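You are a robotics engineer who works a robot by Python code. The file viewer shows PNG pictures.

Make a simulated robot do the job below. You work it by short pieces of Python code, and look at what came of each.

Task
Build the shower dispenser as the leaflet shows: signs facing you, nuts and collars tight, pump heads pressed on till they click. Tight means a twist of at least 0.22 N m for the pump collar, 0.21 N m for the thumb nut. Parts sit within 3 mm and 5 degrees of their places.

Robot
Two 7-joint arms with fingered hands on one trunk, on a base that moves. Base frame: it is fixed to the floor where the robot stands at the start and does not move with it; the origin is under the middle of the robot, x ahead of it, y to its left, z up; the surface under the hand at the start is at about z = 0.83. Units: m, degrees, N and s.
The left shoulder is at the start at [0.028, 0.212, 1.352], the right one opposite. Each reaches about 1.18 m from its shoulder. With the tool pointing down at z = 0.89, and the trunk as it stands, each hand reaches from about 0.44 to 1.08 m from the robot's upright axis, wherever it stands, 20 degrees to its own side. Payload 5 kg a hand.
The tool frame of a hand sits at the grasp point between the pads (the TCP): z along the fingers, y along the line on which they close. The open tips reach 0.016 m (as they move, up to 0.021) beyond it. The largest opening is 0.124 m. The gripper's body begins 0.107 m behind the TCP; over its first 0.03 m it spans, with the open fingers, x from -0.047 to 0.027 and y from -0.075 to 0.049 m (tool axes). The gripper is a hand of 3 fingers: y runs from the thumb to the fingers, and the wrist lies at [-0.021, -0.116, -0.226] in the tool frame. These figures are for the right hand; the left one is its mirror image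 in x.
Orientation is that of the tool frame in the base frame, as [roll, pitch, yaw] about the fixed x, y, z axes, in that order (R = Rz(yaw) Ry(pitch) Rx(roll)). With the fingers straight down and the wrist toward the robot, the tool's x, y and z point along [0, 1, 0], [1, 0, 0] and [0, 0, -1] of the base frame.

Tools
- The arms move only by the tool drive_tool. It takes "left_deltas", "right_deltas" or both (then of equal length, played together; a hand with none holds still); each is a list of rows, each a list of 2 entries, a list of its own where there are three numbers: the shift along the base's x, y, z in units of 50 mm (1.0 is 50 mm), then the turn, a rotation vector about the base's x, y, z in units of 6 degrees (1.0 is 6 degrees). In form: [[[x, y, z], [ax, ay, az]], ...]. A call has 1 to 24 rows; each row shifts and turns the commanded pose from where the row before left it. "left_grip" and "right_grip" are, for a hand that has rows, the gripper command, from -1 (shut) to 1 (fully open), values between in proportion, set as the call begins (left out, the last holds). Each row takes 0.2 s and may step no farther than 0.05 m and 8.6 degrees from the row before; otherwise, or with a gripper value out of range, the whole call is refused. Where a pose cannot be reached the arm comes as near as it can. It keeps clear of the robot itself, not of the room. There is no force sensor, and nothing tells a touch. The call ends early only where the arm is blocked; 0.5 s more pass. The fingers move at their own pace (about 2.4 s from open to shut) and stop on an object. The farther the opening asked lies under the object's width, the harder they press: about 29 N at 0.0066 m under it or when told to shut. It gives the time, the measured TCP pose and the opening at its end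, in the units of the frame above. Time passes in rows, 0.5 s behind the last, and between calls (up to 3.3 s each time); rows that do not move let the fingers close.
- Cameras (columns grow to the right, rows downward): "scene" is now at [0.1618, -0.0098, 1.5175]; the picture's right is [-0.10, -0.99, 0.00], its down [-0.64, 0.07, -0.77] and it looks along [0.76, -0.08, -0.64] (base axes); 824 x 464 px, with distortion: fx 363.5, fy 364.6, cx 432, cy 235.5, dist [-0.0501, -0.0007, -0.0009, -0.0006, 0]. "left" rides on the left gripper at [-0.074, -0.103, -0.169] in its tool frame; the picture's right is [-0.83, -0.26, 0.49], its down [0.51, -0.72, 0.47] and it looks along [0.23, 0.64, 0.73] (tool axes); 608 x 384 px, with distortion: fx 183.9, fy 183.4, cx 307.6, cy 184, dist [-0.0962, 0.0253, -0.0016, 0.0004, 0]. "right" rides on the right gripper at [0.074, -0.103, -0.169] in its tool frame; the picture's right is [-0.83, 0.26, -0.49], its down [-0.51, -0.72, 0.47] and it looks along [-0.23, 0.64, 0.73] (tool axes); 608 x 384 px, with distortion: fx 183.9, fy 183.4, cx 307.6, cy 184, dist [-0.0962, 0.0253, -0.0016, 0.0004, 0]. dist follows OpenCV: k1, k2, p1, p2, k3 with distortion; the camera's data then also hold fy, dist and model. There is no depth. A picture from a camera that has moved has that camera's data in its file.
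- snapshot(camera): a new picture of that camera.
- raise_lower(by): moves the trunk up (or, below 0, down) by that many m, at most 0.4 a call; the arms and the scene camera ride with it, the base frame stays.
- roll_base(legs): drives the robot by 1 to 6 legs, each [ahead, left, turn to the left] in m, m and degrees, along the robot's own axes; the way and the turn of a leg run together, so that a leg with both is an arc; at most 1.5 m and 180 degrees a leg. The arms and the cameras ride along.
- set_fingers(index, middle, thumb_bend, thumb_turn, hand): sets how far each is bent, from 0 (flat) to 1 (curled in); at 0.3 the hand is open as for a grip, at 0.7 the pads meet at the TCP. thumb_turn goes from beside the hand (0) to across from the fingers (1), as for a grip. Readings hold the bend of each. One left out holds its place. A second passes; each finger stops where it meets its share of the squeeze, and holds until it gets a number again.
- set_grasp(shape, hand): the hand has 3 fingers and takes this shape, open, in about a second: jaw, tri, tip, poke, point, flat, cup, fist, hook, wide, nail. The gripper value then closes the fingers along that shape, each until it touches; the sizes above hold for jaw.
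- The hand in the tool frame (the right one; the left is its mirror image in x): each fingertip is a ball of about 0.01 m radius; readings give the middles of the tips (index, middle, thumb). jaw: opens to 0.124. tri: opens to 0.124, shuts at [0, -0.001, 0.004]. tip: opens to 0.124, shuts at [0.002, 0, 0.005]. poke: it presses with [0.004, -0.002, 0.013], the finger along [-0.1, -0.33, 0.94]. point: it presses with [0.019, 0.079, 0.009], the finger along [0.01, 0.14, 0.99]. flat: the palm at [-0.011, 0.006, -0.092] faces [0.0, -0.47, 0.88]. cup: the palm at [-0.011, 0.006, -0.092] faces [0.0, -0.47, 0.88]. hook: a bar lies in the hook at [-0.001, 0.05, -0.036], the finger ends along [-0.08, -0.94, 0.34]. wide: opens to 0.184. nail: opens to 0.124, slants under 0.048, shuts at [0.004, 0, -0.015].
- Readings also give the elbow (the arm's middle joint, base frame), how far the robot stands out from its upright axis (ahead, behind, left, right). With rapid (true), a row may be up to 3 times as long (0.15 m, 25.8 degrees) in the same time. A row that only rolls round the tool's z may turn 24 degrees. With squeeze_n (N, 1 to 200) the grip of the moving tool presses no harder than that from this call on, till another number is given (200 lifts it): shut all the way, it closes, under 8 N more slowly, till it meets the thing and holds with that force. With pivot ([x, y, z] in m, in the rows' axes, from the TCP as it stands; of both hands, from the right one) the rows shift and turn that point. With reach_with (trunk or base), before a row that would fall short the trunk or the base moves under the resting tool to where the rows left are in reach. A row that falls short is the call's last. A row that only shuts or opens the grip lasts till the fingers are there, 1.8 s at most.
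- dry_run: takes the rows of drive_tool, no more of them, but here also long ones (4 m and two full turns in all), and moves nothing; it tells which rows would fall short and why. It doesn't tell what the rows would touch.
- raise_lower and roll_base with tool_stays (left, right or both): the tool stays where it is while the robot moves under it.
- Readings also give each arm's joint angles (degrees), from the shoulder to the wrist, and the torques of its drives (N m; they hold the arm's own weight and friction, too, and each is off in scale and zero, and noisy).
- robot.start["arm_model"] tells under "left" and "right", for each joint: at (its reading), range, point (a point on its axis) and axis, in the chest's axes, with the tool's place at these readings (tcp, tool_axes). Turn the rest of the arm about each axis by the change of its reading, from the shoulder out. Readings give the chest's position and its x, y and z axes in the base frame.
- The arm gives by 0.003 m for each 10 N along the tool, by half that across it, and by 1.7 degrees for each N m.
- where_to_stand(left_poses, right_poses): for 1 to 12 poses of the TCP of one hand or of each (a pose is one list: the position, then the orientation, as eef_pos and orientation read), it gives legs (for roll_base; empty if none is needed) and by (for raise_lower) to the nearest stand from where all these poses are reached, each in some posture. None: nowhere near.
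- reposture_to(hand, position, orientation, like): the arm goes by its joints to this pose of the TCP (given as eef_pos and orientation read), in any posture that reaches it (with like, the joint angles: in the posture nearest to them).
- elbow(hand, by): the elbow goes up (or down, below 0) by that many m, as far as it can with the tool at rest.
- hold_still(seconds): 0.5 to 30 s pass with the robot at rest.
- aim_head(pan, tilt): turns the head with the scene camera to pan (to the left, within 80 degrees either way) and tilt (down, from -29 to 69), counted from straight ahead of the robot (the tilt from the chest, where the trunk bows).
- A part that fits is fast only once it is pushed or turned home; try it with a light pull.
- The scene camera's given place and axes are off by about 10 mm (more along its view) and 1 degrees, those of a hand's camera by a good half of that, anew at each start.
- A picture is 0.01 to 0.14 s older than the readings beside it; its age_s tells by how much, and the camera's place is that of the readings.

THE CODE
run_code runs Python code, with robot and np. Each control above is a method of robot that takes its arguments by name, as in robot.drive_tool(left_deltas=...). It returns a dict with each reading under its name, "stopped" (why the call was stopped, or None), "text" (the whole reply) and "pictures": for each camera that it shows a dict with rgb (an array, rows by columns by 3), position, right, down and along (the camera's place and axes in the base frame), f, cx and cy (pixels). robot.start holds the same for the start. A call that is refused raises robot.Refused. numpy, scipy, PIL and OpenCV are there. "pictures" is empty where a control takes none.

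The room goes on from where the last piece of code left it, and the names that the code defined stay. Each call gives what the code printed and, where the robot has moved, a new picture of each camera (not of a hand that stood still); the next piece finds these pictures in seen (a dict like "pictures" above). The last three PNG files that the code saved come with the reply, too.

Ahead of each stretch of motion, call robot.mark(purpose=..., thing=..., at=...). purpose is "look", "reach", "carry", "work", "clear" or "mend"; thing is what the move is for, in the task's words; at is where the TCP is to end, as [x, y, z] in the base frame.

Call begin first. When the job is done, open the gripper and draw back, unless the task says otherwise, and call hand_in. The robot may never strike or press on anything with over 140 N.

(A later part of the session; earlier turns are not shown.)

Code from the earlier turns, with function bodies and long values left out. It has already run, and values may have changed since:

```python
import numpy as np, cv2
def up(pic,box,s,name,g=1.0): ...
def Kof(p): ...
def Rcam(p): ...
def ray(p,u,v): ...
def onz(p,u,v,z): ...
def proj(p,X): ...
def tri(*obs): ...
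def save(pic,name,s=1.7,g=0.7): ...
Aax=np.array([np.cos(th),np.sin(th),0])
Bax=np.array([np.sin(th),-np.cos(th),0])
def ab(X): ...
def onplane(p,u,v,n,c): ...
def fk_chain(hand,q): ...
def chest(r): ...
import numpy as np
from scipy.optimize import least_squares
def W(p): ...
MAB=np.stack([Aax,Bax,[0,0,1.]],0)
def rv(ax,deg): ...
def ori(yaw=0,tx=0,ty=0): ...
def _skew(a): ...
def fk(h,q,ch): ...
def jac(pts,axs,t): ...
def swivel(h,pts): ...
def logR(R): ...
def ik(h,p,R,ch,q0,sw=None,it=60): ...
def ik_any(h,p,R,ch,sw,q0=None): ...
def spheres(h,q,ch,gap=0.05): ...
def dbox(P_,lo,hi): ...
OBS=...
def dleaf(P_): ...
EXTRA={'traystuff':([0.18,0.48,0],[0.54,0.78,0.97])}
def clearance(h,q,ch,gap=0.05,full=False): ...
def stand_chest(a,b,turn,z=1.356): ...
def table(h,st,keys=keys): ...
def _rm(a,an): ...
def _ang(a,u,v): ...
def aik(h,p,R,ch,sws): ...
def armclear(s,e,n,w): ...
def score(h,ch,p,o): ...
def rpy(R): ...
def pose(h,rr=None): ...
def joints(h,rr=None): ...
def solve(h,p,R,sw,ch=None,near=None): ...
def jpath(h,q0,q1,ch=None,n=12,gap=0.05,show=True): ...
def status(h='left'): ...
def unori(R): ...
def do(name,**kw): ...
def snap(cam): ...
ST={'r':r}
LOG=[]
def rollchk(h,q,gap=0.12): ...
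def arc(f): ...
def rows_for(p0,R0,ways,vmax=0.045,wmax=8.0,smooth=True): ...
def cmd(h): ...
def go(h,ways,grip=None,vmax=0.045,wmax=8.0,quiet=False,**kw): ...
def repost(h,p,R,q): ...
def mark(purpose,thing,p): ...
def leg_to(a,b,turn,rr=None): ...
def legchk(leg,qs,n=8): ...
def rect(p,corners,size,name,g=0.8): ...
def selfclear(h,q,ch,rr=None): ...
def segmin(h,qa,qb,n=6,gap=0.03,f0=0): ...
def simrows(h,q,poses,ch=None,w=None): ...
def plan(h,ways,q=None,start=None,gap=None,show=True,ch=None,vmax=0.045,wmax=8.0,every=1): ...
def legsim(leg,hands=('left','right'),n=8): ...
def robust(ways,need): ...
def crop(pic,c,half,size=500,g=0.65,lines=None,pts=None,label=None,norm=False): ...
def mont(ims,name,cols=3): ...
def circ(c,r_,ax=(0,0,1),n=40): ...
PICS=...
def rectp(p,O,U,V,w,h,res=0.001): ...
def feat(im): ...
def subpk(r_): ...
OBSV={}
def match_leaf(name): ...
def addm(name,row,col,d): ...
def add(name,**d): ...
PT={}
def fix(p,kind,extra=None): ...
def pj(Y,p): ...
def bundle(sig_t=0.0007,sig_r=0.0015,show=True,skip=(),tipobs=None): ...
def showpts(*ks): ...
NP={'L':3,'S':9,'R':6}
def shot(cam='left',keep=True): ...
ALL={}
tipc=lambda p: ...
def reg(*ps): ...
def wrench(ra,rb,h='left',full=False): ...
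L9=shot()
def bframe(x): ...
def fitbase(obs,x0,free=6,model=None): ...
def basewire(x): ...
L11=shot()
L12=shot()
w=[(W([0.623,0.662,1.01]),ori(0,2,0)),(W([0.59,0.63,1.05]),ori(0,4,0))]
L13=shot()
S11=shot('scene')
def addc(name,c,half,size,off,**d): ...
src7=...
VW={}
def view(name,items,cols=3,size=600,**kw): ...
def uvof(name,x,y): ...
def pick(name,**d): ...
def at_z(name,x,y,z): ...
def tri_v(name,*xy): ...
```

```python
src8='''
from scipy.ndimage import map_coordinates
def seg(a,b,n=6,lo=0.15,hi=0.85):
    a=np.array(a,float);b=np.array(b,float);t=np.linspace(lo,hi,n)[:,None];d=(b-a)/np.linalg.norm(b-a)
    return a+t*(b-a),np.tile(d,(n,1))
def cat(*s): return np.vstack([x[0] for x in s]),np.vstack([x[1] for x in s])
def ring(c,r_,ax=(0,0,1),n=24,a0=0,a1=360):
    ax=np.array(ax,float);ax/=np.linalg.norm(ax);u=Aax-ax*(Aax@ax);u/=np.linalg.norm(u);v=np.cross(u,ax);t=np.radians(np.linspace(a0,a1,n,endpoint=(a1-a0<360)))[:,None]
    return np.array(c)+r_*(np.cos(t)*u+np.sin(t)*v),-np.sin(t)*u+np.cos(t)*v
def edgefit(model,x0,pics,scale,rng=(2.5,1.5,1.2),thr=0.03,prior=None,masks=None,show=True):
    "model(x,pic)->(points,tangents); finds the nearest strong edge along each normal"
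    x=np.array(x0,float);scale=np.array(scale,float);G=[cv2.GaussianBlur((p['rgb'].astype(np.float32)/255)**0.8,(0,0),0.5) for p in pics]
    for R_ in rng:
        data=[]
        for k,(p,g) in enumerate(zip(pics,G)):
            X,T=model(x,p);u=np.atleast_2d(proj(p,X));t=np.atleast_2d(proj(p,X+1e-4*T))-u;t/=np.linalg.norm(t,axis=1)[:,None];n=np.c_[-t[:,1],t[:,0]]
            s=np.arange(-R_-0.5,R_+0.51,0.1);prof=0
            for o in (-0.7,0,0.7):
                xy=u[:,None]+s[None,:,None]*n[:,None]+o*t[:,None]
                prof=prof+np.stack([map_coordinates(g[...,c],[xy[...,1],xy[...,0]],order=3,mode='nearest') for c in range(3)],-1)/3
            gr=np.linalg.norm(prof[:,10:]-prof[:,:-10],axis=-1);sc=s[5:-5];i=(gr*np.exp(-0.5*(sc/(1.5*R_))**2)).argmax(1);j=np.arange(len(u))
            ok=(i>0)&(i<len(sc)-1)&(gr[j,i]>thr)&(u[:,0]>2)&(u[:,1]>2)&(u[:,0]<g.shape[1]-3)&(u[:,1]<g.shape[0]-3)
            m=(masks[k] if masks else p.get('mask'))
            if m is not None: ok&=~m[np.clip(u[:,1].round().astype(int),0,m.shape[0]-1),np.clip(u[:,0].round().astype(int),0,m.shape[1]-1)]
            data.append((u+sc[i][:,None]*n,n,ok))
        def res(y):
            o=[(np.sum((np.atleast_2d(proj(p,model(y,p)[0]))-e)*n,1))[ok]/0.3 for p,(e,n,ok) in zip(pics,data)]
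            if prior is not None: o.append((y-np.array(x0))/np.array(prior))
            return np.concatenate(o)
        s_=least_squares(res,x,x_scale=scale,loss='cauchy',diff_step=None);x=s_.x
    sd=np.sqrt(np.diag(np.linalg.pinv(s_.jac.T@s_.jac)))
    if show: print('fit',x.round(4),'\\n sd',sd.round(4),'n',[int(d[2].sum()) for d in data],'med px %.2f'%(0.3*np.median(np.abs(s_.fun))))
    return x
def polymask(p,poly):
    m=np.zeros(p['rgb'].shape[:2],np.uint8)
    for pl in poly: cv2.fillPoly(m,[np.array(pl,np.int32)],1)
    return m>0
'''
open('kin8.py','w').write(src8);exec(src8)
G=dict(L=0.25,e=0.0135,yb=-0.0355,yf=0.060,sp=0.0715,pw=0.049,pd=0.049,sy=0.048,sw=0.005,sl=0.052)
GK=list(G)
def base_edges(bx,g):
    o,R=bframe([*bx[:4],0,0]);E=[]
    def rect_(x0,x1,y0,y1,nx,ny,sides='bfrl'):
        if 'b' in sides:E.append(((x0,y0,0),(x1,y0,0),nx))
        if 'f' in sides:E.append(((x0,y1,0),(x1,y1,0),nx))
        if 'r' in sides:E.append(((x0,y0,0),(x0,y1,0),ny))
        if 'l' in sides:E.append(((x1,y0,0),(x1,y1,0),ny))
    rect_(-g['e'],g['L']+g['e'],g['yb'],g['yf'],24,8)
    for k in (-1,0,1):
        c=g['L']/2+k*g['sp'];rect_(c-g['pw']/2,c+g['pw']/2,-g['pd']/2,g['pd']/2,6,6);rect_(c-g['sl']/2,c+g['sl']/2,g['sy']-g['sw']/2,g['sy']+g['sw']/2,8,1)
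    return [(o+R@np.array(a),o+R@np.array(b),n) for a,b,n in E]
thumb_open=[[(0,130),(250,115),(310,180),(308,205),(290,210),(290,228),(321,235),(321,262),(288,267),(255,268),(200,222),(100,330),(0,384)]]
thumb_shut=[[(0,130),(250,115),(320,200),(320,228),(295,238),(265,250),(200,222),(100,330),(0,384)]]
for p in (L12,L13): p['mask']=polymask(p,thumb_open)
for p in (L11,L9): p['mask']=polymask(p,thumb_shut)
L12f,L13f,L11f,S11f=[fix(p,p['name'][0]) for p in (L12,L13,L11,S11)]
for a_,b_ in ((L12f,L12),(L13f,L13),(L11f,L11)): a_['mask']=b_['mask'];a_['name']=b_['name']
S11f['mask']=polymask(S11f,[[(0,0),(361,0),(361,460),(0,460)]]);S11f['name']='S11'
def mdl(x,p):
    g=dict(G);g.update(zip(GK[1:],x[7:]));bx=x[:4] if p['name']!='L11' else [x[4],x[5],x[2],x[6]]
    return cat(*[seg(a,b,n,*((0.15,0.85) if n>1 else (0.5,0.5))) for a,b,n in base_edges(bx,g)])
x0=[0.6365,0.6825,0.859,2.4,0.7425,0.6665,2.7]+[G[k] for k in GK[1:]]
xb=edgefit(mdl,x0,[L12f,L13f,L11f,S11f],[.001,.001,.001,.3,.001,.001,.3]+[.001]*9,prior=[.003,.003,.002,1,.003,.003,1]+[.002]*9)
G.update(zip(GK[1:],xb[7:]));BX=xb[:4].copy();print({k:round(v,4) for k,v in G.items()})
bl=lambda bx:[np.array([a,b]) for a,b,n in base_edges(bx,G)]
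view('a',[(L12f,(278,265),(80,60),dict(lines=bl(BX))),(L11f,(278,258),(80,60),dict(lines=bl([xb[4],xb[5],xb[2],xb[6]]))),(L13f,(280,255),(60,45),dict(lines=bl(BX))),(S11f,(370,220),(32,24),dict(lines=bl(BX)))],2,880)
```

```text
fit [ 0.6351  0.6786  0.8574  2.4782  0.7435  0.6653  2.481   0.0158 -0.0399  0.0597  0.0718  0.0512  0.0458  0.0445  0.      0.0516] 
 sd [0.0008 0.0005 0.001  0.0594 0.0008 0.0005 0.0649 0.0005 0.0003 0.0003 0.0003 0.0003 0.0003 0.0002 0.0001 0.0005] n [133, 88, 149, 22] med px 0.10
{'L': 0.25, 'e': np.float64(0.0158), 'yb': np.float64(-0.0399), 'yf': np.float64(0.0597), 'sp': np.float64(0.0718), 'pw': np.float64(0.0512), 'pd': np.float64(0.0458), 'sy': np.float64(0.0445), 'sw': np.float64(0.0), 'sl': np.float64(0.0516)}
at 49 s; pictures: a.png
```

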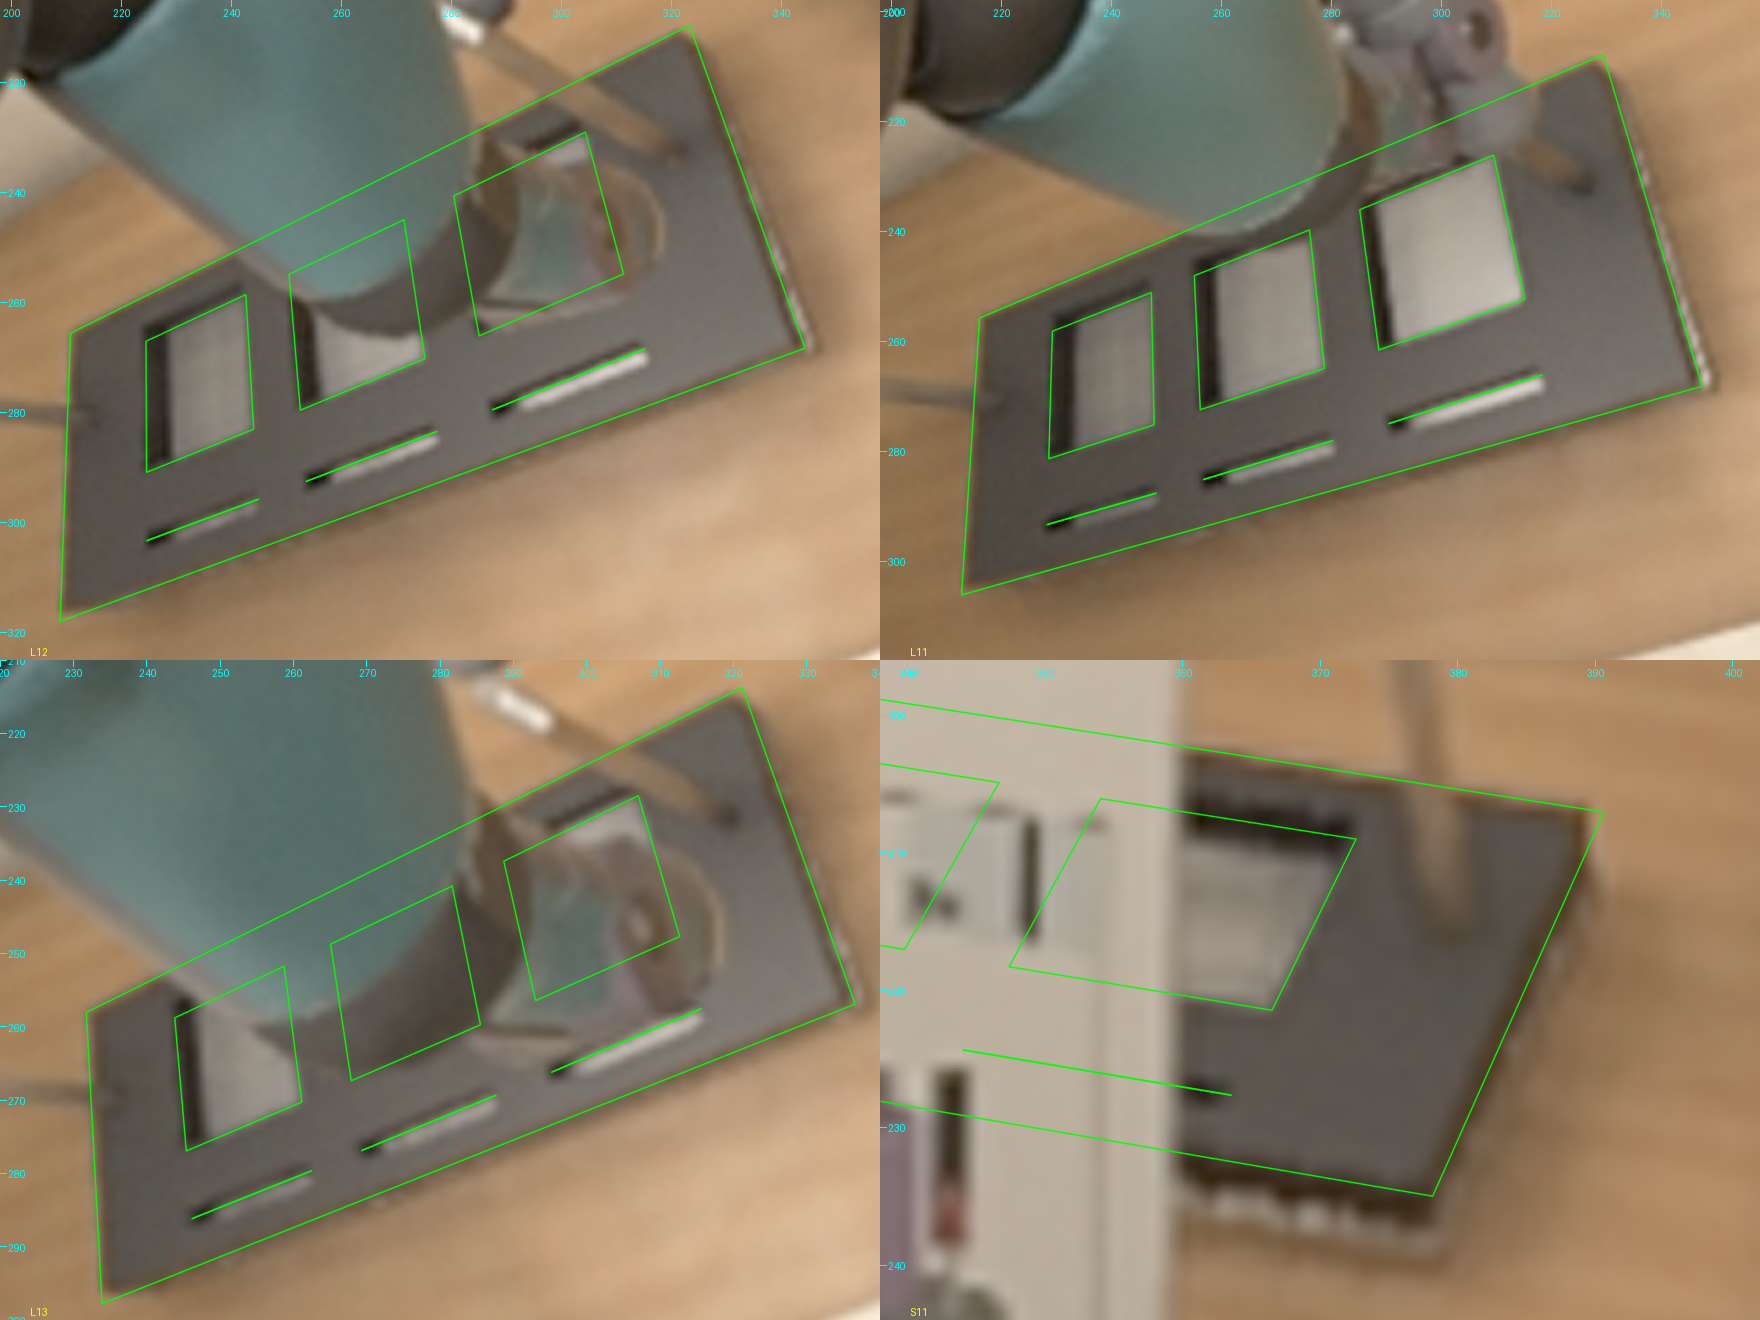

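```python
def base_pts(g):
    d=dict(br=(-g['e'],g['yb'],0),fr=(-g['e'],g['yf'],0),fl=(g['L']+g['e'],g['yf'],0),bl=(g['L']+g['e'],g['yb'],0),rRb=(0,0,0),rLb=(g['L'],0,0),rR=(0,0,g['H']),rL=(g['L'],0,g['H']))
    for i,k in enumerate((-1,0,1),1):
        c=g['L']/2+k*g['sp'];d['s%dL'%i]=(c+g['sl']/2,g['sy'],0);d['s%dR'%i]=(c-g['sl']/2,g['sy'],0);d['s%d'%i]=(c,g['sy'],0);d['p%d'%i]=(c,0,0)
        for n_,sx,sy in (('bl',1,-1),('br',-1,-1),('fl',1,1),('fr',-1,1)): d['p%d%s'%(i,n_)]=(c+sx*g['pw']/2,sy*g['pd']/2,0)
    return d
def BP(k,bx=None):
    o,R=bframe([*(BX if bx is None else bx)[:4],0,0]);return o+R@np.array(base_pts(G)[k])
G=dict(L=0.249,e=0.0135,yb=-0.0355,yf=0.060,sp=0.0718,pw=0.051,pd=0.049,sy=0.048,sl=0.052,H=0.127,sw=0.005);GK=list(G)[:-1]
OBSV['fr'].pop('L13')
obsB=[(k,n,uv) for k in base_pts(G) if k in OBSV for n,uv in OBSV[k].items()]
def res(x):
    g=dict(G);g.update(zip(GK,x[4:]));o,R=bframe([*x[:4],0,0]);d=base_pts(g)
    return np.concatenate([proj(PICS[n],o+R@np.array(d[k]))-uv for k,n,uv in obsB]+[[(x[2]+g['H']-0.9853)*1000]])
s=least_squares(res,[0.6365,0.6825,0.859,2.4]+[G[k] for k in GK],x_scale=[.001,.001,.001,.3]+[.001]*10,loss='soft_l1',f_scale=0.4)
BX=s.x[:4].copy();G.update(zip(GK,s.x[4:]));print(BX,{k:round(float(v),4) for k,v in G.items()},np.abs(s.fun).max(),s.fun.std())
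for k in ('s1','s2','s3','p1','p2','p3','rR','rL'):print(k,ab(BP(k)).round(4))
view('a',[(PICS['L12'],(278,265),(80,60),dict(lines=bl(BX))),(PICS['L13'],(280,255),(60,45),dict(lines=bl(BX)))],2,880)
print('holder top',[ab(onplane(PICS['R6'],450+x/5.625,y/5.625,Bax,b_)).round(4) for (x,y),b_ in (((273,238),0.4397),((306,274),0.4402),((452,452),0.442))])
print('tray floor',[ab(tri((PICS['S9'],*a),(PICS[n],*b))[0]).round(4) for a,n,b in (((421,250),'L12',(422.4,245.5)),((444,252.3),'L12',(459.7,225)))])
```

```text
[0.6366 0.6815 0.8569 2.5635] {'L': 0.2489, 'e': 0.0143, 'yb': -0.0361, 'yf': 0.0602, 'sp': 0.0719, 'pw': 0.0519, 'pd': 0.0502, 'sy': 0.0484, 'sl': 0.0515, 'H': 0.1285, 'sw': 0.005} 2.300855792198007 0.48749188131002535
s1 [0.6912 0.6355 0.8569]
s2 [0.7631 0.6387 0.8569]
s3 [0.8349 0.6419 0.8569]
p1 [0.6891 0.6838 0.8569]
p2 [0.7609 0.687  0.8569]
p3 [0.8328 0.6902 0.8569]
rR [0.6366 0.6815 0.9854]
rL [0.8852 0.6926 0.9854]
holder top [array([0.2757, 0.4397, 0.8513]), array([0.2648, 0.4402, 0.8516]), array([0.2135, 0.442 , 0.8511])]
tray floor [array([0.5146, 0.605 , 0.8391]), array([0.4601, 0.6076, 0.8385])]
at 49 s; pictures: a.png
```

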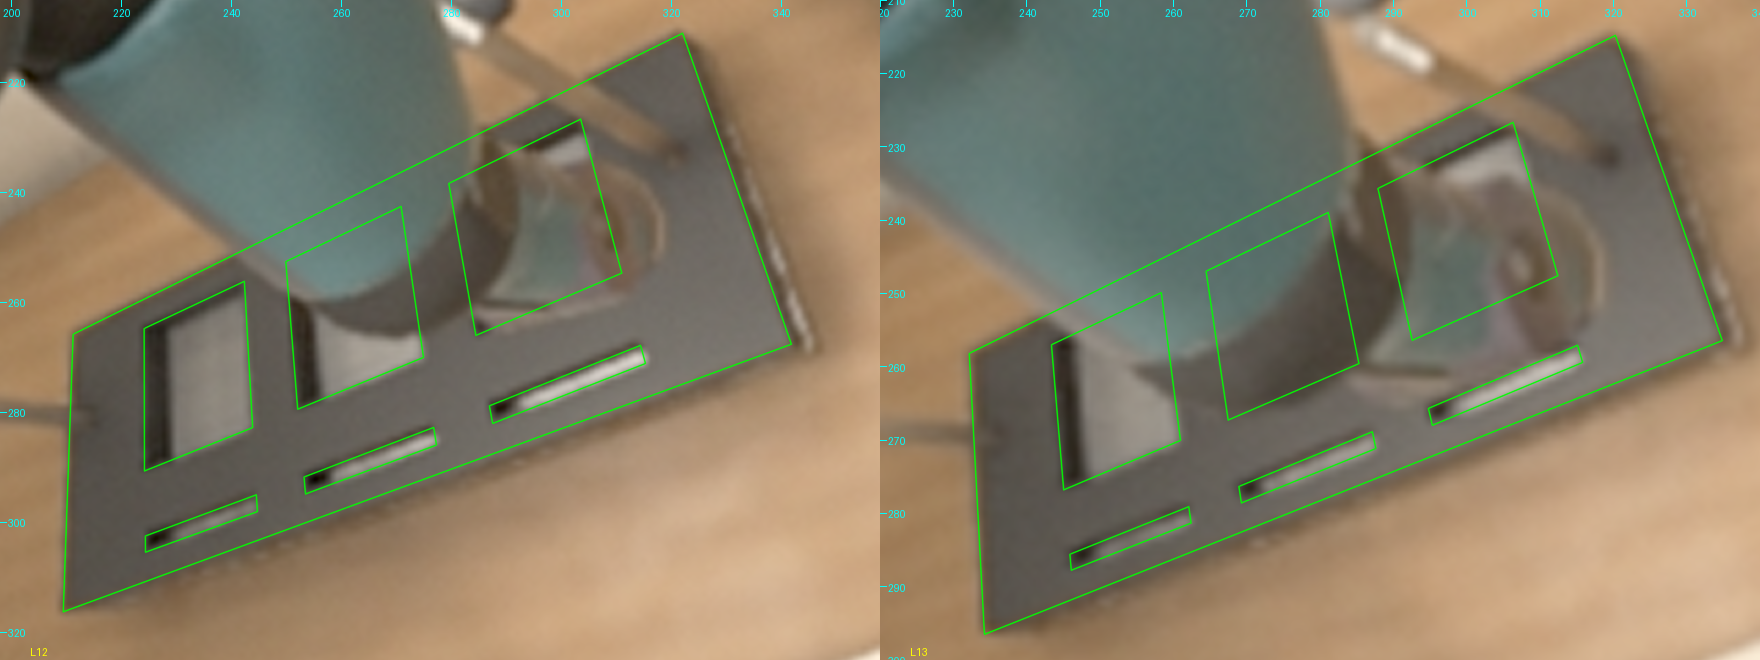

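```python
src9='''
PROF=[(0.115,0.040),(0.125,0.055),(0.15,0.067),(0.18,0.073),(0.21,0.073),(0.24,0.067),(0.27,0.055),(0.30,0.047)]
def armrings(h,q,ch,tips=None):
    pts,axs,t,R=fk(h,q,ch);w=pts[5];n=(w-pts[4])/np.linalg.norm(w-pts[4]);a6=axs[5];b6=np.cross(n,a6);sg=1 if h=='right' else -1;out=[]
    for o in (-0.04,-0.02,0,0.02,0.04): out.append(('drum',circ(w+a6*o,0.047 if abs(o)<0.03 else 0.043,a6,20)))
    for d in (0.04,0.06,0.08,0.10): out.append(('neck',np.array([w-n*d+a6*x+b6*y for x,y in ((.036,.034),(0,.036),(-.036,.034),(-.036,0),(-.036,-.034),(0,-.036),(.036,-.034),(.036,0),(.036,.034))])))
    for d,r_ in PROF: out.append(('fore',circ(w-n*d,r_,n,24)))
    for d in (0.055,0.075): out.append(('cuff',circ(w-axs[6]*d*(1 if axs[6]@(w-t)>0 else -1),0.038,axs[6],16)))
    T=lambda X:t+(np.array(X)*[sg,1,1])@R.T
    out.append(('cam',circ(T([0.076,-0.108,-0.175]),0.02,R[:,2],10)));out.append(('cam',circ(T([0.076,-0.108,-0.175]),0.02,R[:,0],10)))
    for z,y0,y1 in ((-0.137,-0.075,0.01),(-0.107,-0.07,0.045),(-0.08,-0.062,0.053)): out.append(('hand',T([(-0.04,y0,z),(0.028,y0,z),(0.028,y1,z),(-0.04,y1,z),(-0.04,y0,z)])))
    return out
def fine(h,q,ch=None,boxes=None):
    ch=ch or chest(ST['r']);res=[]
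    for nm,X in armrings(h,q,ch):
        P_=X@MAB.T;res.append((round(float(dleaf(P_).min()),3),'leaflet',nm))
        for k,(lo,hi) in {**OBS,**(boxes or {})}.items(): res.append((round(float(dbox(P_,lo,hi).min()),3),k,nm))
    res.sort();o=[];sn=set()
    for x in res:
        if x[1] not in sn:o.append(x);sn.add(x[1])
    return o[:3]
'''
open('kin9.py','w').write(src9);exec(src9)
def armview(p,h='left'):
    rd=p['rd'];return [X for n,X in armrings(h,joints(h,rd),chest(rd))]
rdS7=[rr for n,rr in LOG if n=='roll_base'][-1];S7f=dict(PICS['S7']);S7f['rd']=rdS7;S7f['name']='S7'
view('a',[(PICS['S11'],(260,100),(180,100),dict(lines=armview(S11))),(S7f,(180,180),(180,100),dict(lines=armview(S7f,'right')))],1,1300)
OBS['jamb']=([-0.01,0.315,0],[0.112,2,3]);OBS['back']=([-1,0.812,0],[2,2,3])
ch=chest(ST['r'])
for sl in ('s1','s3'):
  for tx in (8,12,16):
    R=ori(-2.56,tx,0);p=BP(sl)+[0,0,-0.008]-R@np.array([0,0,0.031])
    print(sl,tx,[(sw,int(m),fine('left',q)[0]) for sw in (105,115,125,135) for q,m in [solve('left',p,R,sw,ch,joints('left'))]])
```

```text
s1 8 [(105, 37, (0.004, 'leaflet', 'drum')), (115, 23, (0.002, 'leaflet', 'drum')), (125, 10, (0.001, 'leaflet', 'drum')), (135, 5, (0.001, 'leaflet', 'drum'))]
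s1 12 [(105, 38, (0.009, 'leaflet', 'neck')), (115, 24, (0.012, 'leaflet', 'neck')), (125, 11, (0.014, 'leaflet', 'drum')), (135, 0, (0.015, 'leaflet', 'drum'))]
s1 16 [(105, 38, (0.019, 'leaflet', 'neck')), (115, 24, (0.026, 'leaflet', 'neck')), (125, 12, (0.031, 'leaflet', 'neck')), (135, 1, (0.032, 'leaflet', 'drum'))]
s3 8 [(105, 42, (0.002, 'leaflet', 'drum')), (115, 25, (0.002, 'leaflet', 'drum')), (125, 10, (0.001, 'leaflet', 'drum')), (135, 5, (0.003, 'leaflet', 'drum'))]
s3 12 [(105, 41, (0.014, 'leaflet', 'neck')), (115, 25, (0.016, 'leaflet', 'neck')), (125, 11, (0.02, 'leaflet', 'drum')), (135, 4, (0.02, 'leaflet', 'drum'))]
s3 16 [(105, 41, (0.023, 'leaflet', 'neck')), (115, 26, (0.029, 'leaflet', 'neck')), (125, 12, (0.036, 'leaflet', 'neck')), (135, 0, (0.04, 'leaflet', 'neck'))]
at 49 s; pictures: a.png
```

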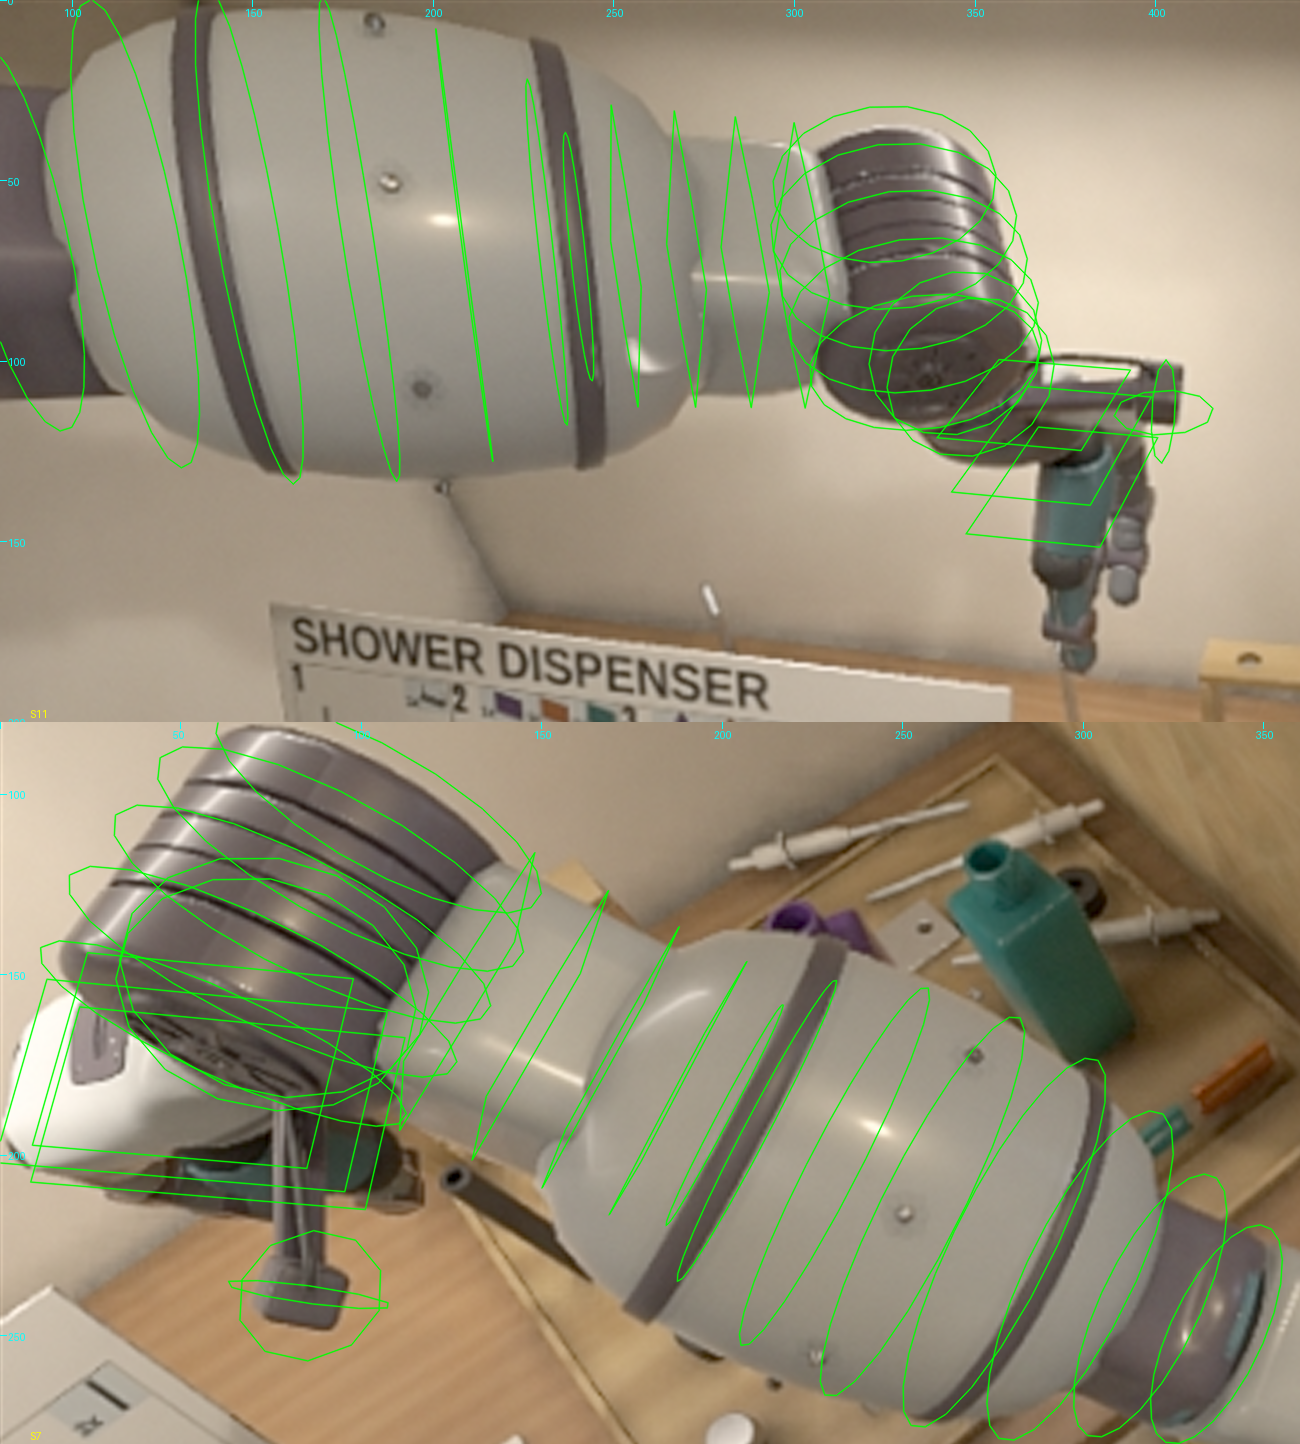

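```python
src9=src9.replace("PROF=[(0.115,0.040),(0.125,0.055),(0.15,0.067),(0.18,0.073),(0.21,0.073),(0.24,0.067),(0.27,0.055),(0.30,0.047)]","PROF=[(0.08,0.045),(0.092,0.057),(0.11,0.067),(0.125,0.07),(0.14,0.072),(0.16,0.074),(0.18,0.074),(0.21,0.071),(0.24,0.06),(0.26,0.046),(0.30,0.046)]").replace("0.047 if abs(o)<0.03 else 0.043","0.042 if abs(o)<0.03 else 0.038").replace("(-0.04,-0.02,0,0.02,0.04)","(-0.038,-0.02,0,0.02,0.038)").replace("(0.04,0.06,0.08,0.10)","(0.03,0.045,0.06,0.07)").replace(".036",".033").replace(".034",".031").replace("0.02,R[:,","0.016,R[:,")
open('kin9.py','w').write(src9);exec(src9)
src=open('kin.py').read().replace("((0.36,0.055),(0.30,0.058),(0.24,0.072),(0.19,0.077),(0.14,0.07),(0.07,0.045))","((0.36,0.055),(0.29,0.052),(0.195,0.074),(0.16,0.075),(0.13,0.071),(0.06,0.044))").replace("S.append(('wrist',w,0.055))","S.append(('wrist',w,0.052))").replace("(0.074,-0.108,-0.175),0.028","(0.076,-0.108,-0.175),0.02").replace("(-0.01,0.04,-0.075),0.028","(-0.005,0.028,-0.075),0.028")
i0=src.index('def spheres');i1=src.index('def dbox');exec(src[i0:i1]);open('kin.py','w').write(src)
view('a',[(PICS['S11'],(260,100),(180,100),dict(lines=armview(S11)))],1,1100)
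for sl in ('s1','s3'):
  for tx in (10,13,16,20):
    R=ori(-2.56,tx,0);p=BP(sl)+[0,0,-0.006]-R@np.array([0,0,0.031])
    print(sl,tx,[(sw,int(m),fine('left',q)[0][::2]) for sw in (105,115,125,135) for q,m in [solve('left',p,R,sw,ch,joints('left'))]])
for ty in (-25,-12,0,12,25):
    R=ori(-2.56,13,ty);p=BP('s1')+[0,0,-0.006]-ori(-2.56,13,0)@np.array([0,0,0.031])
    print('ty',ty,[(sw,int(m),fine('left',q)[0][::2]) for sw in (105,115,125,135) for q,m in [solve('left',p,R,sw,ch,joints('left'))]])
print([ab(onz(PICS['S9'],*uv,0.839)).round(4) for uv in ((536.5,294.5),(559,296.5),(492.3,272.5),(512.5,279.5))])
```

```text
s1 10 [(105, 38, (0.007, 'neck')), (115, 23, (0.01, 'drum')), (125, 11, (0.011, 'drum')), (135, 0, (0.012, 'drum'))]
s1 13 [(105, 38, (0.017, 'fore')), (115, 24, (0.021, 'neck')), (125, 11, (0.024, 'drum')), (135, 0, (0.024, 'drum'))]
s1 16 [(105, 38, (0.016, 'fore')), (115, 24, (0.03, 'fore')), (125, 12, (0.037, 'drum')), (135, 1, (0.037, 'drum'))]
s1 20 [(105, 38, (0.016, 'fore')), (115, 25, (0.031, 'fore')), (125, 13, (0.045, 'fore')), (135, 2, (0.054, 'fore'))]
s3 10 [(105, 41, (0.01, 'neck')), (115, 25, (0.014, 'neck')), (125, 11, (0.016, 'drum')), (135, 4, (0.016, 'drum'))]
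s3 13 [(105, 41, (0.02, 'neck')), (115, 25, (0.024, 'neck')), (125, 11, (0.029, 'neck')), (135, 4, (0.032, 'drum'))]
s3 16 [(105, 41, (0.017, 'fore')), (115, 26, (0.029, 'fore')), (125, 12, (0.041, 'fore')), (135, 0, (0.046, 'neck'))]
s3 20 [(105, 42, (0.016, 'fore')), (115, 27, (0.029, 'fore')), (125, 13, (0.04, 'fore')), (135, 2, (0.05, 'fore'))]
ty -25 [(105, 36, (0.006, 'fore')), (115, 24, (0.015, 'neck')), (125, 12, (0.02, 'drum')), (135, 2, (0.022, 'drum'))]
ty -12 [(105, 37, (0.015, 'neck')), (115, 24, (0.022, 'neck')), (125, 12, (0.025, 'drum')), (135, 1, (0.027, 'drum'))]
ty 0 [(105, 38, (0.017, 'fore')), (115, 24, (0.021, 'neck')), (125, 11, (0.024, 'drum')), (135, 0, (0.024, 'drum'))]
ty 12 [(105, 39, (0.011, 'neck')), (115, 24, (0.016, 'neck')), (125, 11, (0.02, 'drum')), (135, 0, (0.021, 'drum'))]
ty 25 [(105, 41, (0.002, 'fore')), (115, 26, (0.006, 'neck')), (125, 12, (0.012, 'neck')), (135, 0, (0.012, 'neck'))]
[array([0.2439, 0.5273, 0.839 ]), array([0.1961, 0.5305, 0.839 ]), array([0.3422, 0.5692, 0.839 ]), array([0.2965, 0.5578, 0.839 ])]
at 49 s; pictures: a.png
```

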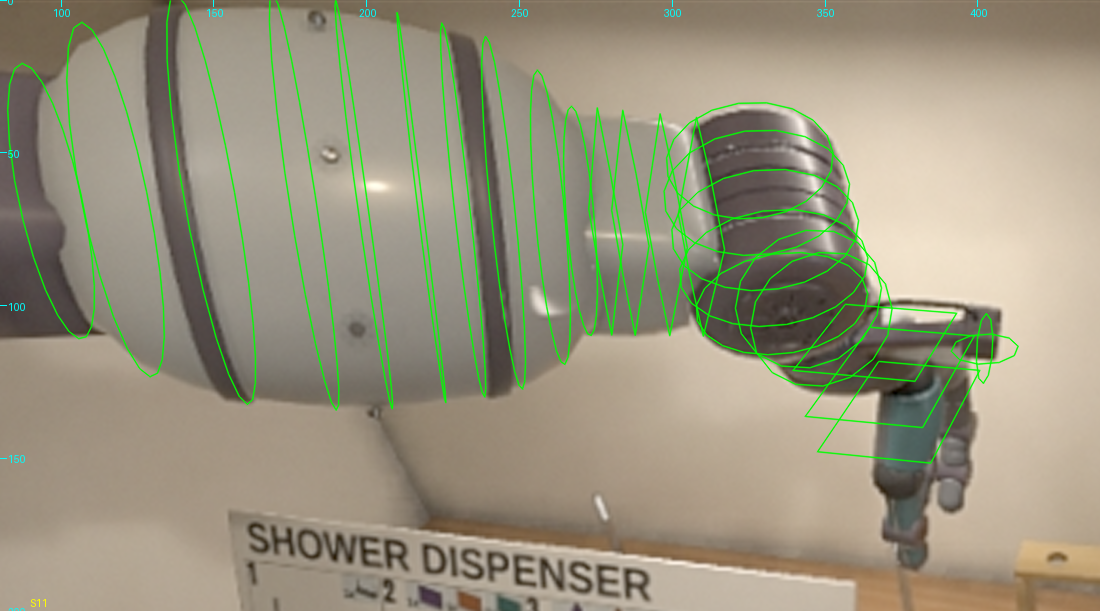

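```python
EXTRA.clear();EXTRA.update(bottles=([0.19,0.525,0],[0.43,0.61,0.985]),rack=([0.38,0.68,0],[0.545,0.73,0.965]))
SIGN={k:(PT['s%sL'%k]+PT['s%sR'%k])/2 for k in 'to'};SIGN['p']=W([0.302,0.4398,0.8723])
def sign_grasp(k,tx=12,ty=0,da=0.0):
    R=ori(2.1,tx,ty);c=SIGN[k]+W([da,0,-0.006]);return c-R@np.array([0.003,0,0.004]),R
pg,Rg=sign_grasp('p');print(ab(pg))
w1=[(W([0.45,0.50,1.04]),ori(1,8,0)),(W([0.33,0.44,0.98]),Rg),(pg+[0,0,0.045],Rg)]
q=plan('left',w1,every=2,gap=0.025)
q=plan('left',[(pg,Rg)],q=q,start=w1[-1]);print(fine('left',q))
Rs=ori(-2.56,12,0);ps=BP('s1')+[0,0,-0.006]-Rs@np.array([0.003,0,0.030])
w2=[(pg+[0,0,0.06],Rg),(W([0.35,0.45,1.0]),Rg),(W([0.50,0.57,1.03]),ori(0,12,0)),(W([0.63,0.615,1.02]),Rs),(ps+[0,0,0.07],Rs),(ps,Rs)]
q=plan('left',w2,q=q,start=(pg,Rg),every=2,gap=0.004);print(fine('left',q))
```

```text
[0.299  0.4407 0.8702]
0 [0.562 0.604 1.048] elb [0.92 0.25 1.4 ] sw 104 lim j4 34 (0.042, 'leaflet', 'hand') self 0.33
2 [0.506 0.552 1.044] elb [0.91 0.27 1.4 ] sw 104 lim j4 27 (0.062, 'leaflet', 'hand') self 0.33
4 [0.45 0.5  1.04] elb [0.88 0.3  1.4 ] sw 104 lim j4 22 (0.1, 'leaflet', 'hand') self 0.31
6 [0.39 0.47 1.01] elb [0.83 0.33 1.39] sw 104 lim j4 22 (0.131, 'upshelf', 'fore') self 0.29
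8 [0.33 0.44 0.98] elb [0.77 0.36 1.36] sw 103 lim j4 23 (0.12, 'jamb', 'cam') self 0.28
10 [0.299 0.441 0.915] elb [0.73 0.38 1.32] sw 102 lim j4 28 (0.089, 'jamb', 'cam') self 0.28
rows 11 worst (0.042, 'leaflet', 'hand') joint margin 21 q end [ 101.   20. -113.  116.   51.  -75.  105.]
0 [0.299 0.441 0.893] elb [0.73 0.38 1.3 ] sw 102 lim j4 30 (0.089, 'jamb', 'cam') self 0.28
1 [0.299 0.441 0.87 ] elb [0.72 0.38 1.29] sw 102 lim j4 31 (0.08, 'desk', 'hand') self 0.27
rows 2 worst (0.08, 'desk', 'hand') joint margin 30 q end [  98.   19. -115.  113.   48.  -73.  106.]
[(0.093, 'jamb', 'cam'), (0.105, 'leaflet', 'fore'), (0.107, 'desk', 'hand')]
0 [0.299 0.441 0.9  ] elb [0.73 0.38 1.31] sw 102 lim j4 29 (0.089, 'jamb', 'cam') self 0.28
2 [0.325 0.445 0.965] elb [0.76 0.37 1.35] sw 103 lim j4 25 (0.114, 'jamb', 'cam') self 0.29
4 [0.38  0.474 1.006] elb [0.82 0.34 1.38] sw 104 lim j4 24 (0.121, 'upshelf', 'fore') self 0.30
6 [0.44  0.522 1.018] elb [0.86 0.31 1.39] sw 104 lim j4 28 (0.098, 'upshelf', 'fore') self 0.31
8 [0.5  0.57 1.03] elb [0.89 0.29 1.4 ] sw 104 lim j4 34 (0.059, 'upshelf', 'wrist') self 0.32
10 [0.565 0.592 1.025] elb [0.92 0.26 1.39] sw 104 lim j3 35 (0.034, 'leaflet', 'hand') self 0.33
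12 [0.63  0.615 1.02 ] elb [0.94 0.24 1.39] sw 105 lim j3 35 (0.04, 'upshelf', 'wrist') self 0.34
14 [0.669 0.633 0.974] elb [0.94 0.23 1.37] sw 106 lim j3 34 (0.064, 'leaflet', 'hand') self 0.34
16 [0.688 0.642 0.915] elb [0.94 0.24 1.34] sw 108 lim j3 32 (0.039, 'leaflet', 'wrist') self 0.34
17 [0.688 0.642 0.88 ] elb [0.93 0.25 1.32] sw 109 lim j3 32 (0.016, 'leaflet', 'fore') self 0.33
rows 18 worst (0.016, 'leaflet', 'fore') joint margin 22 q end [ 101.   48. -115.   90.   68.  -45.   49.]
[(0.014, 'leaflet', 'neck'), (0.1, 'back', 'hand'), (0.118, 'desk', 'hand')]
at 49 s; pictures: none, as the robot has not moved
```

```python
pg,Rg=sign_grasp('p',13)
mark('reach','purple sign',pg)
go('left',[(W([0.45,0.50,1.04]),ori(1,8,0)),(W([0.33,0.44,0.98]),Rg),(pg+[0,0,0.04],Rg)],grip=-0.65)
L14=shot();S12=shot('scene')
def signwire(c,yaw=2.1,R=None,h=0.032):
    R=ori(yaw,0,0) if R is None else R
    f=lambda y:np.array([c+R@np.array([x,y,z]) for x,z in ((-.0247,0),(.0247,0),(.0247,h),(-.0247,h),(-.0247,0))]);return [f(-0.002),f(0.002)]
ln=sum([signwire(SIGN[k],h=0.021) for k in 'pto'],[])
view('a',[(L14,(350,215),(80,60),dict(lines=ln,pts=tipc(L14))),(L14,(350,215),(80,60))],2,880)
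```

```text
t 51.6 stop None | left tcp [0.3003 0.4417 0.9113] ori [ 2.2 13.  -0. ] gap 0.0225 sw 102 q [ 100.9   19.6 -112.7  115.1   52.4  -74.4  104.7] tq [36.14, -2.67, 17.79, 3.16, -0.94, -0.44, 0.36] (0.089, 'jamb', 'cam')
   err mm [1.2 0.9 1.1] deg [0.  0.  0.1]
at 52 s; pictures: scene, left, a.png
```

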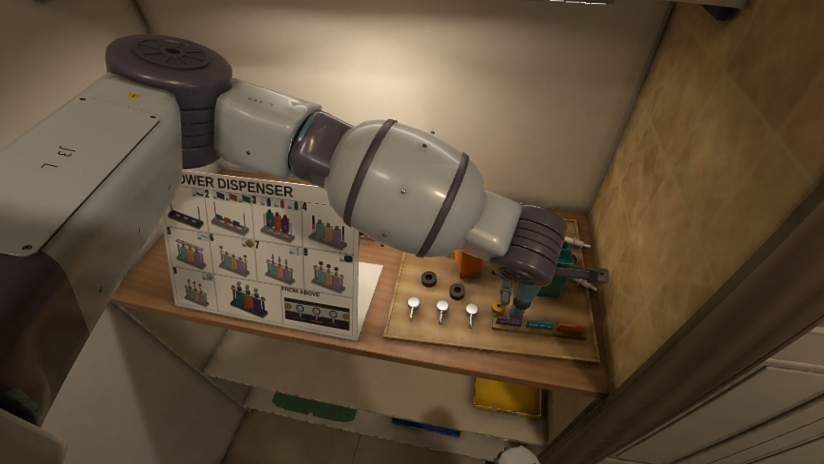

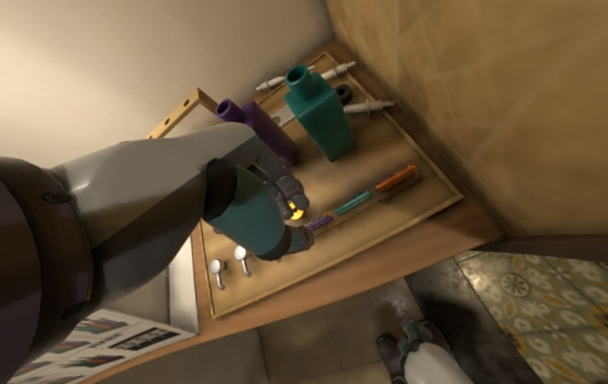

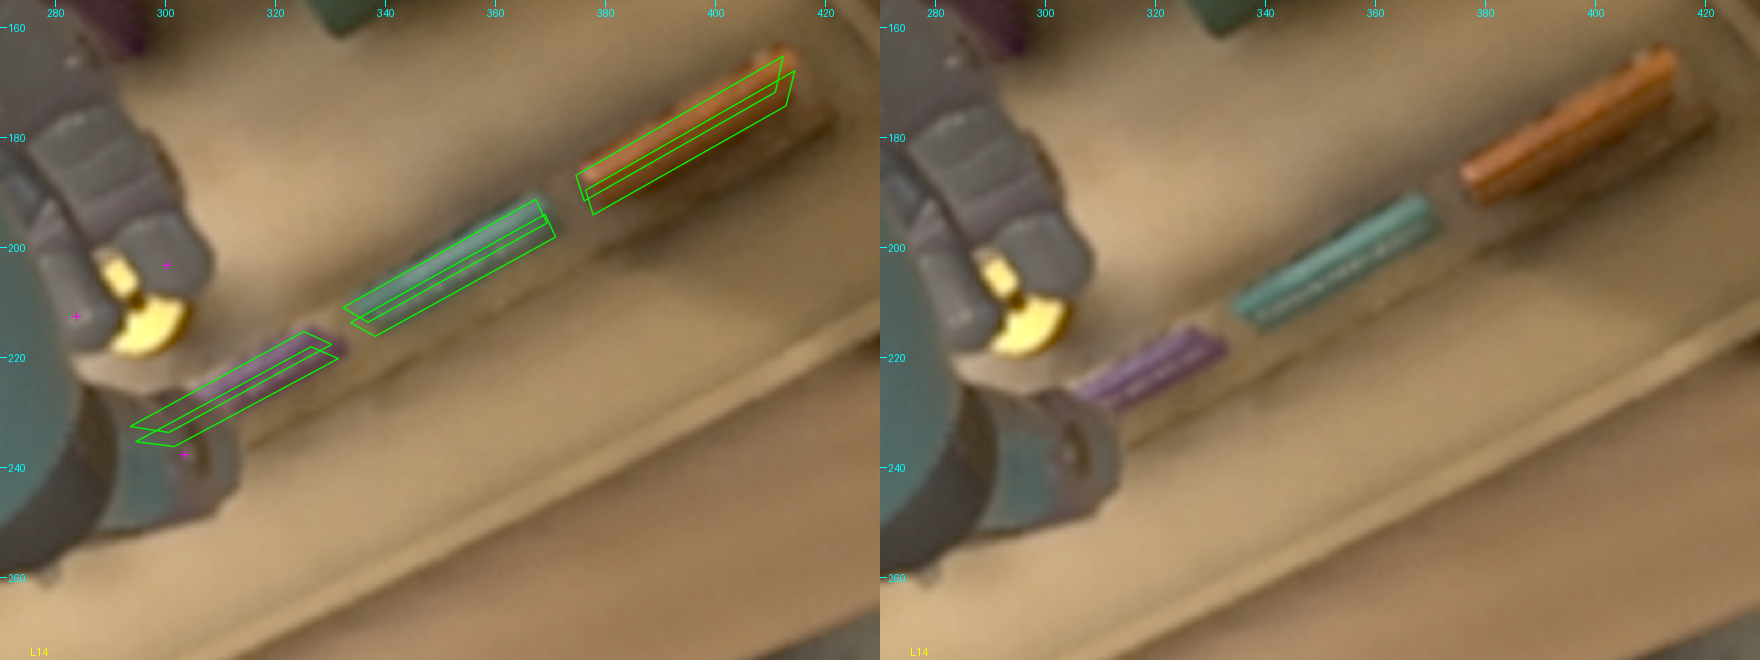

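```python
pick('a',spR=(1196,332),stL=(1234,307),stR=(1422,201),soL=(1464,178),soR=(1671,56))
for k in ('spR','stL','stR','soL','soR'): OBSV[k].pop('R6',None)
view('b',[(L14,(300,85),(70,50)),(L14,(240,262),(35,25))],2,880)
X={k:tri(*[(PICS[n],*uv) for n,uv in OBSV[k].items()]) for k in ('spR','stL','stR','soL','soR')}
Y={k:ab(onz(L14,*OBSV[k]['L14'],0.8722)) for k in X}
for k in X: print(k,ab(X[k][0]).round(4),X[k][1],Y[k].round(4))
SIGN['t']=W((Y['stL']+Y['stR'])/2);SIGN['o']=W((Y['soL']+Y['soR'])/2);SIGN['p']=W(Y['spR']+[0.0247,-0.0009,0])
pg,Rg=sign_grasp('p',13,da=-0.002);print(ab(pg))
pg=pg-W([0.0008,0.0006,0.0005])
go('left',[(pg+[0,0,0.02],Rg,2),(pg,Rg,2)],grip=-0.79)
r_open=ST['r']
go('left',[(pg,Rg,1)],grip=-1,squeeze_n=8);print(ST['r']['left_fingertips'],wrench(r_open,ST['r']));L15=shot()
mark('carry','purple sign',BP('s1')+[0,0,0.025])
go('left',[(pg+[0,0,0.015],Rg,2),(pg+[0,0,0.05],Rg,2)]);print(ST['r']['left_fingertips']);L16=shot();S13=shot('scene')
def carried(p0,p1,X):
    (a,A),(b,B)=p0['pose'],p1['pose'];return (X-a)@A@B.T+b
w0=signwire(SIGN['p'])
view('a',[(L15,(305,220),(35,28),dict(lines=w0)),(L16,(305,220),(35,28),dict(lines=[carried(L15,L16,x) for x in w0])),(L16,(305,220),(35,28)),(S13,SIGN['p']+[0,0,0.04],(25,20),dict(lines=[carried(L15,L16,x) for x in w0])),(S13,SIGN['p']+[0,0,0.04],(25,20))],3,600)
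```

```text
spR [0.2767 0.4433 0.8681] [0.0006, 0.0002, 0.001, 0.0012] [0.2747 0.4412 0.8722]
stL [0.266  0.4444 0.868 ] [0.0004, 0.0004, 0.0007, 0.0012] [0.2642 0.4424 0.8722]
stR [0.217  0.4457 0.869 ] [0.0008, 0.0006, 0.0006, 0.001] [0.2162 0.4443 0.8722]
soL [0.2069 0.445  0.8717] [0.0004, 0.0009, 0.0006, 0.001] [0.206  0.4445 0.8722]
soR [0.157  0.4478 0.8695] [0.0016, 0.0007, 0.002, 0.0013] [0.1564 0.447  0.8722]
[0.2945 0.4413 0.8701]
t 52.9 stop None | left tcp [0.2934 0.4393 0.8717] ori [ 2.2 13.   0.1] gap 0.0103 sw 102 q [  98.    18.2 -114.6  112.7   49.   -73.   106. ] tq [37.17, -1.89, 18.34, 3.63, -1.05, -0.51, 0.42] (0.081, 'desk', 'hand')
   err mm [-0.2 -1.3  2.1] deg [-0.  -0.1  0.1]
t 53.9 stop None | left tcp [0.2946 0.4413 0.8711] ori [ 2.2 12.9  0.1] gap 0.0007 sw 102 q [  98.    18.2 -114.6  112.7   48.9  -73.   106. ] tq [37.24, -4.61, 18.48, 4.19, -0.51, -0.35, 0.36] (0.081, 'desk', 'hand')
   err mm [1.  0.7 1.5] deg [-0.1 -0.1  0.1]
[[-0.0089, 0.0112, 0.0056], [0.0157, 0.0121, 0.0057], [0.0002, -0.0104, 0.0033]] [-0.1 -2.1  0.6]
t 55.2 stop None | left tcp [0.2953 0.438  0.9182] ori [ 2.2 13.   0.1] gap 0.0023 sw 102 q [ 101.3   19.2 -112.3  115.6   52.8  -75.1  105.3] tq [38.42, -3.74, 19.67, 2.31, -0.88, -0.62, 0.27] (0.085, 'jamb', 'cam')
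   err mm [ 1.6 -2.6 -1.4] deg [-0.  -0.1  0.1]
[[-0.008, 0.0098, 0.005], [0.0146, 0.0116, 0.0043], [0.0002, -0.0104, 0.0033]]
at 55 s; pictures: scene, left, b.png, a.png
```

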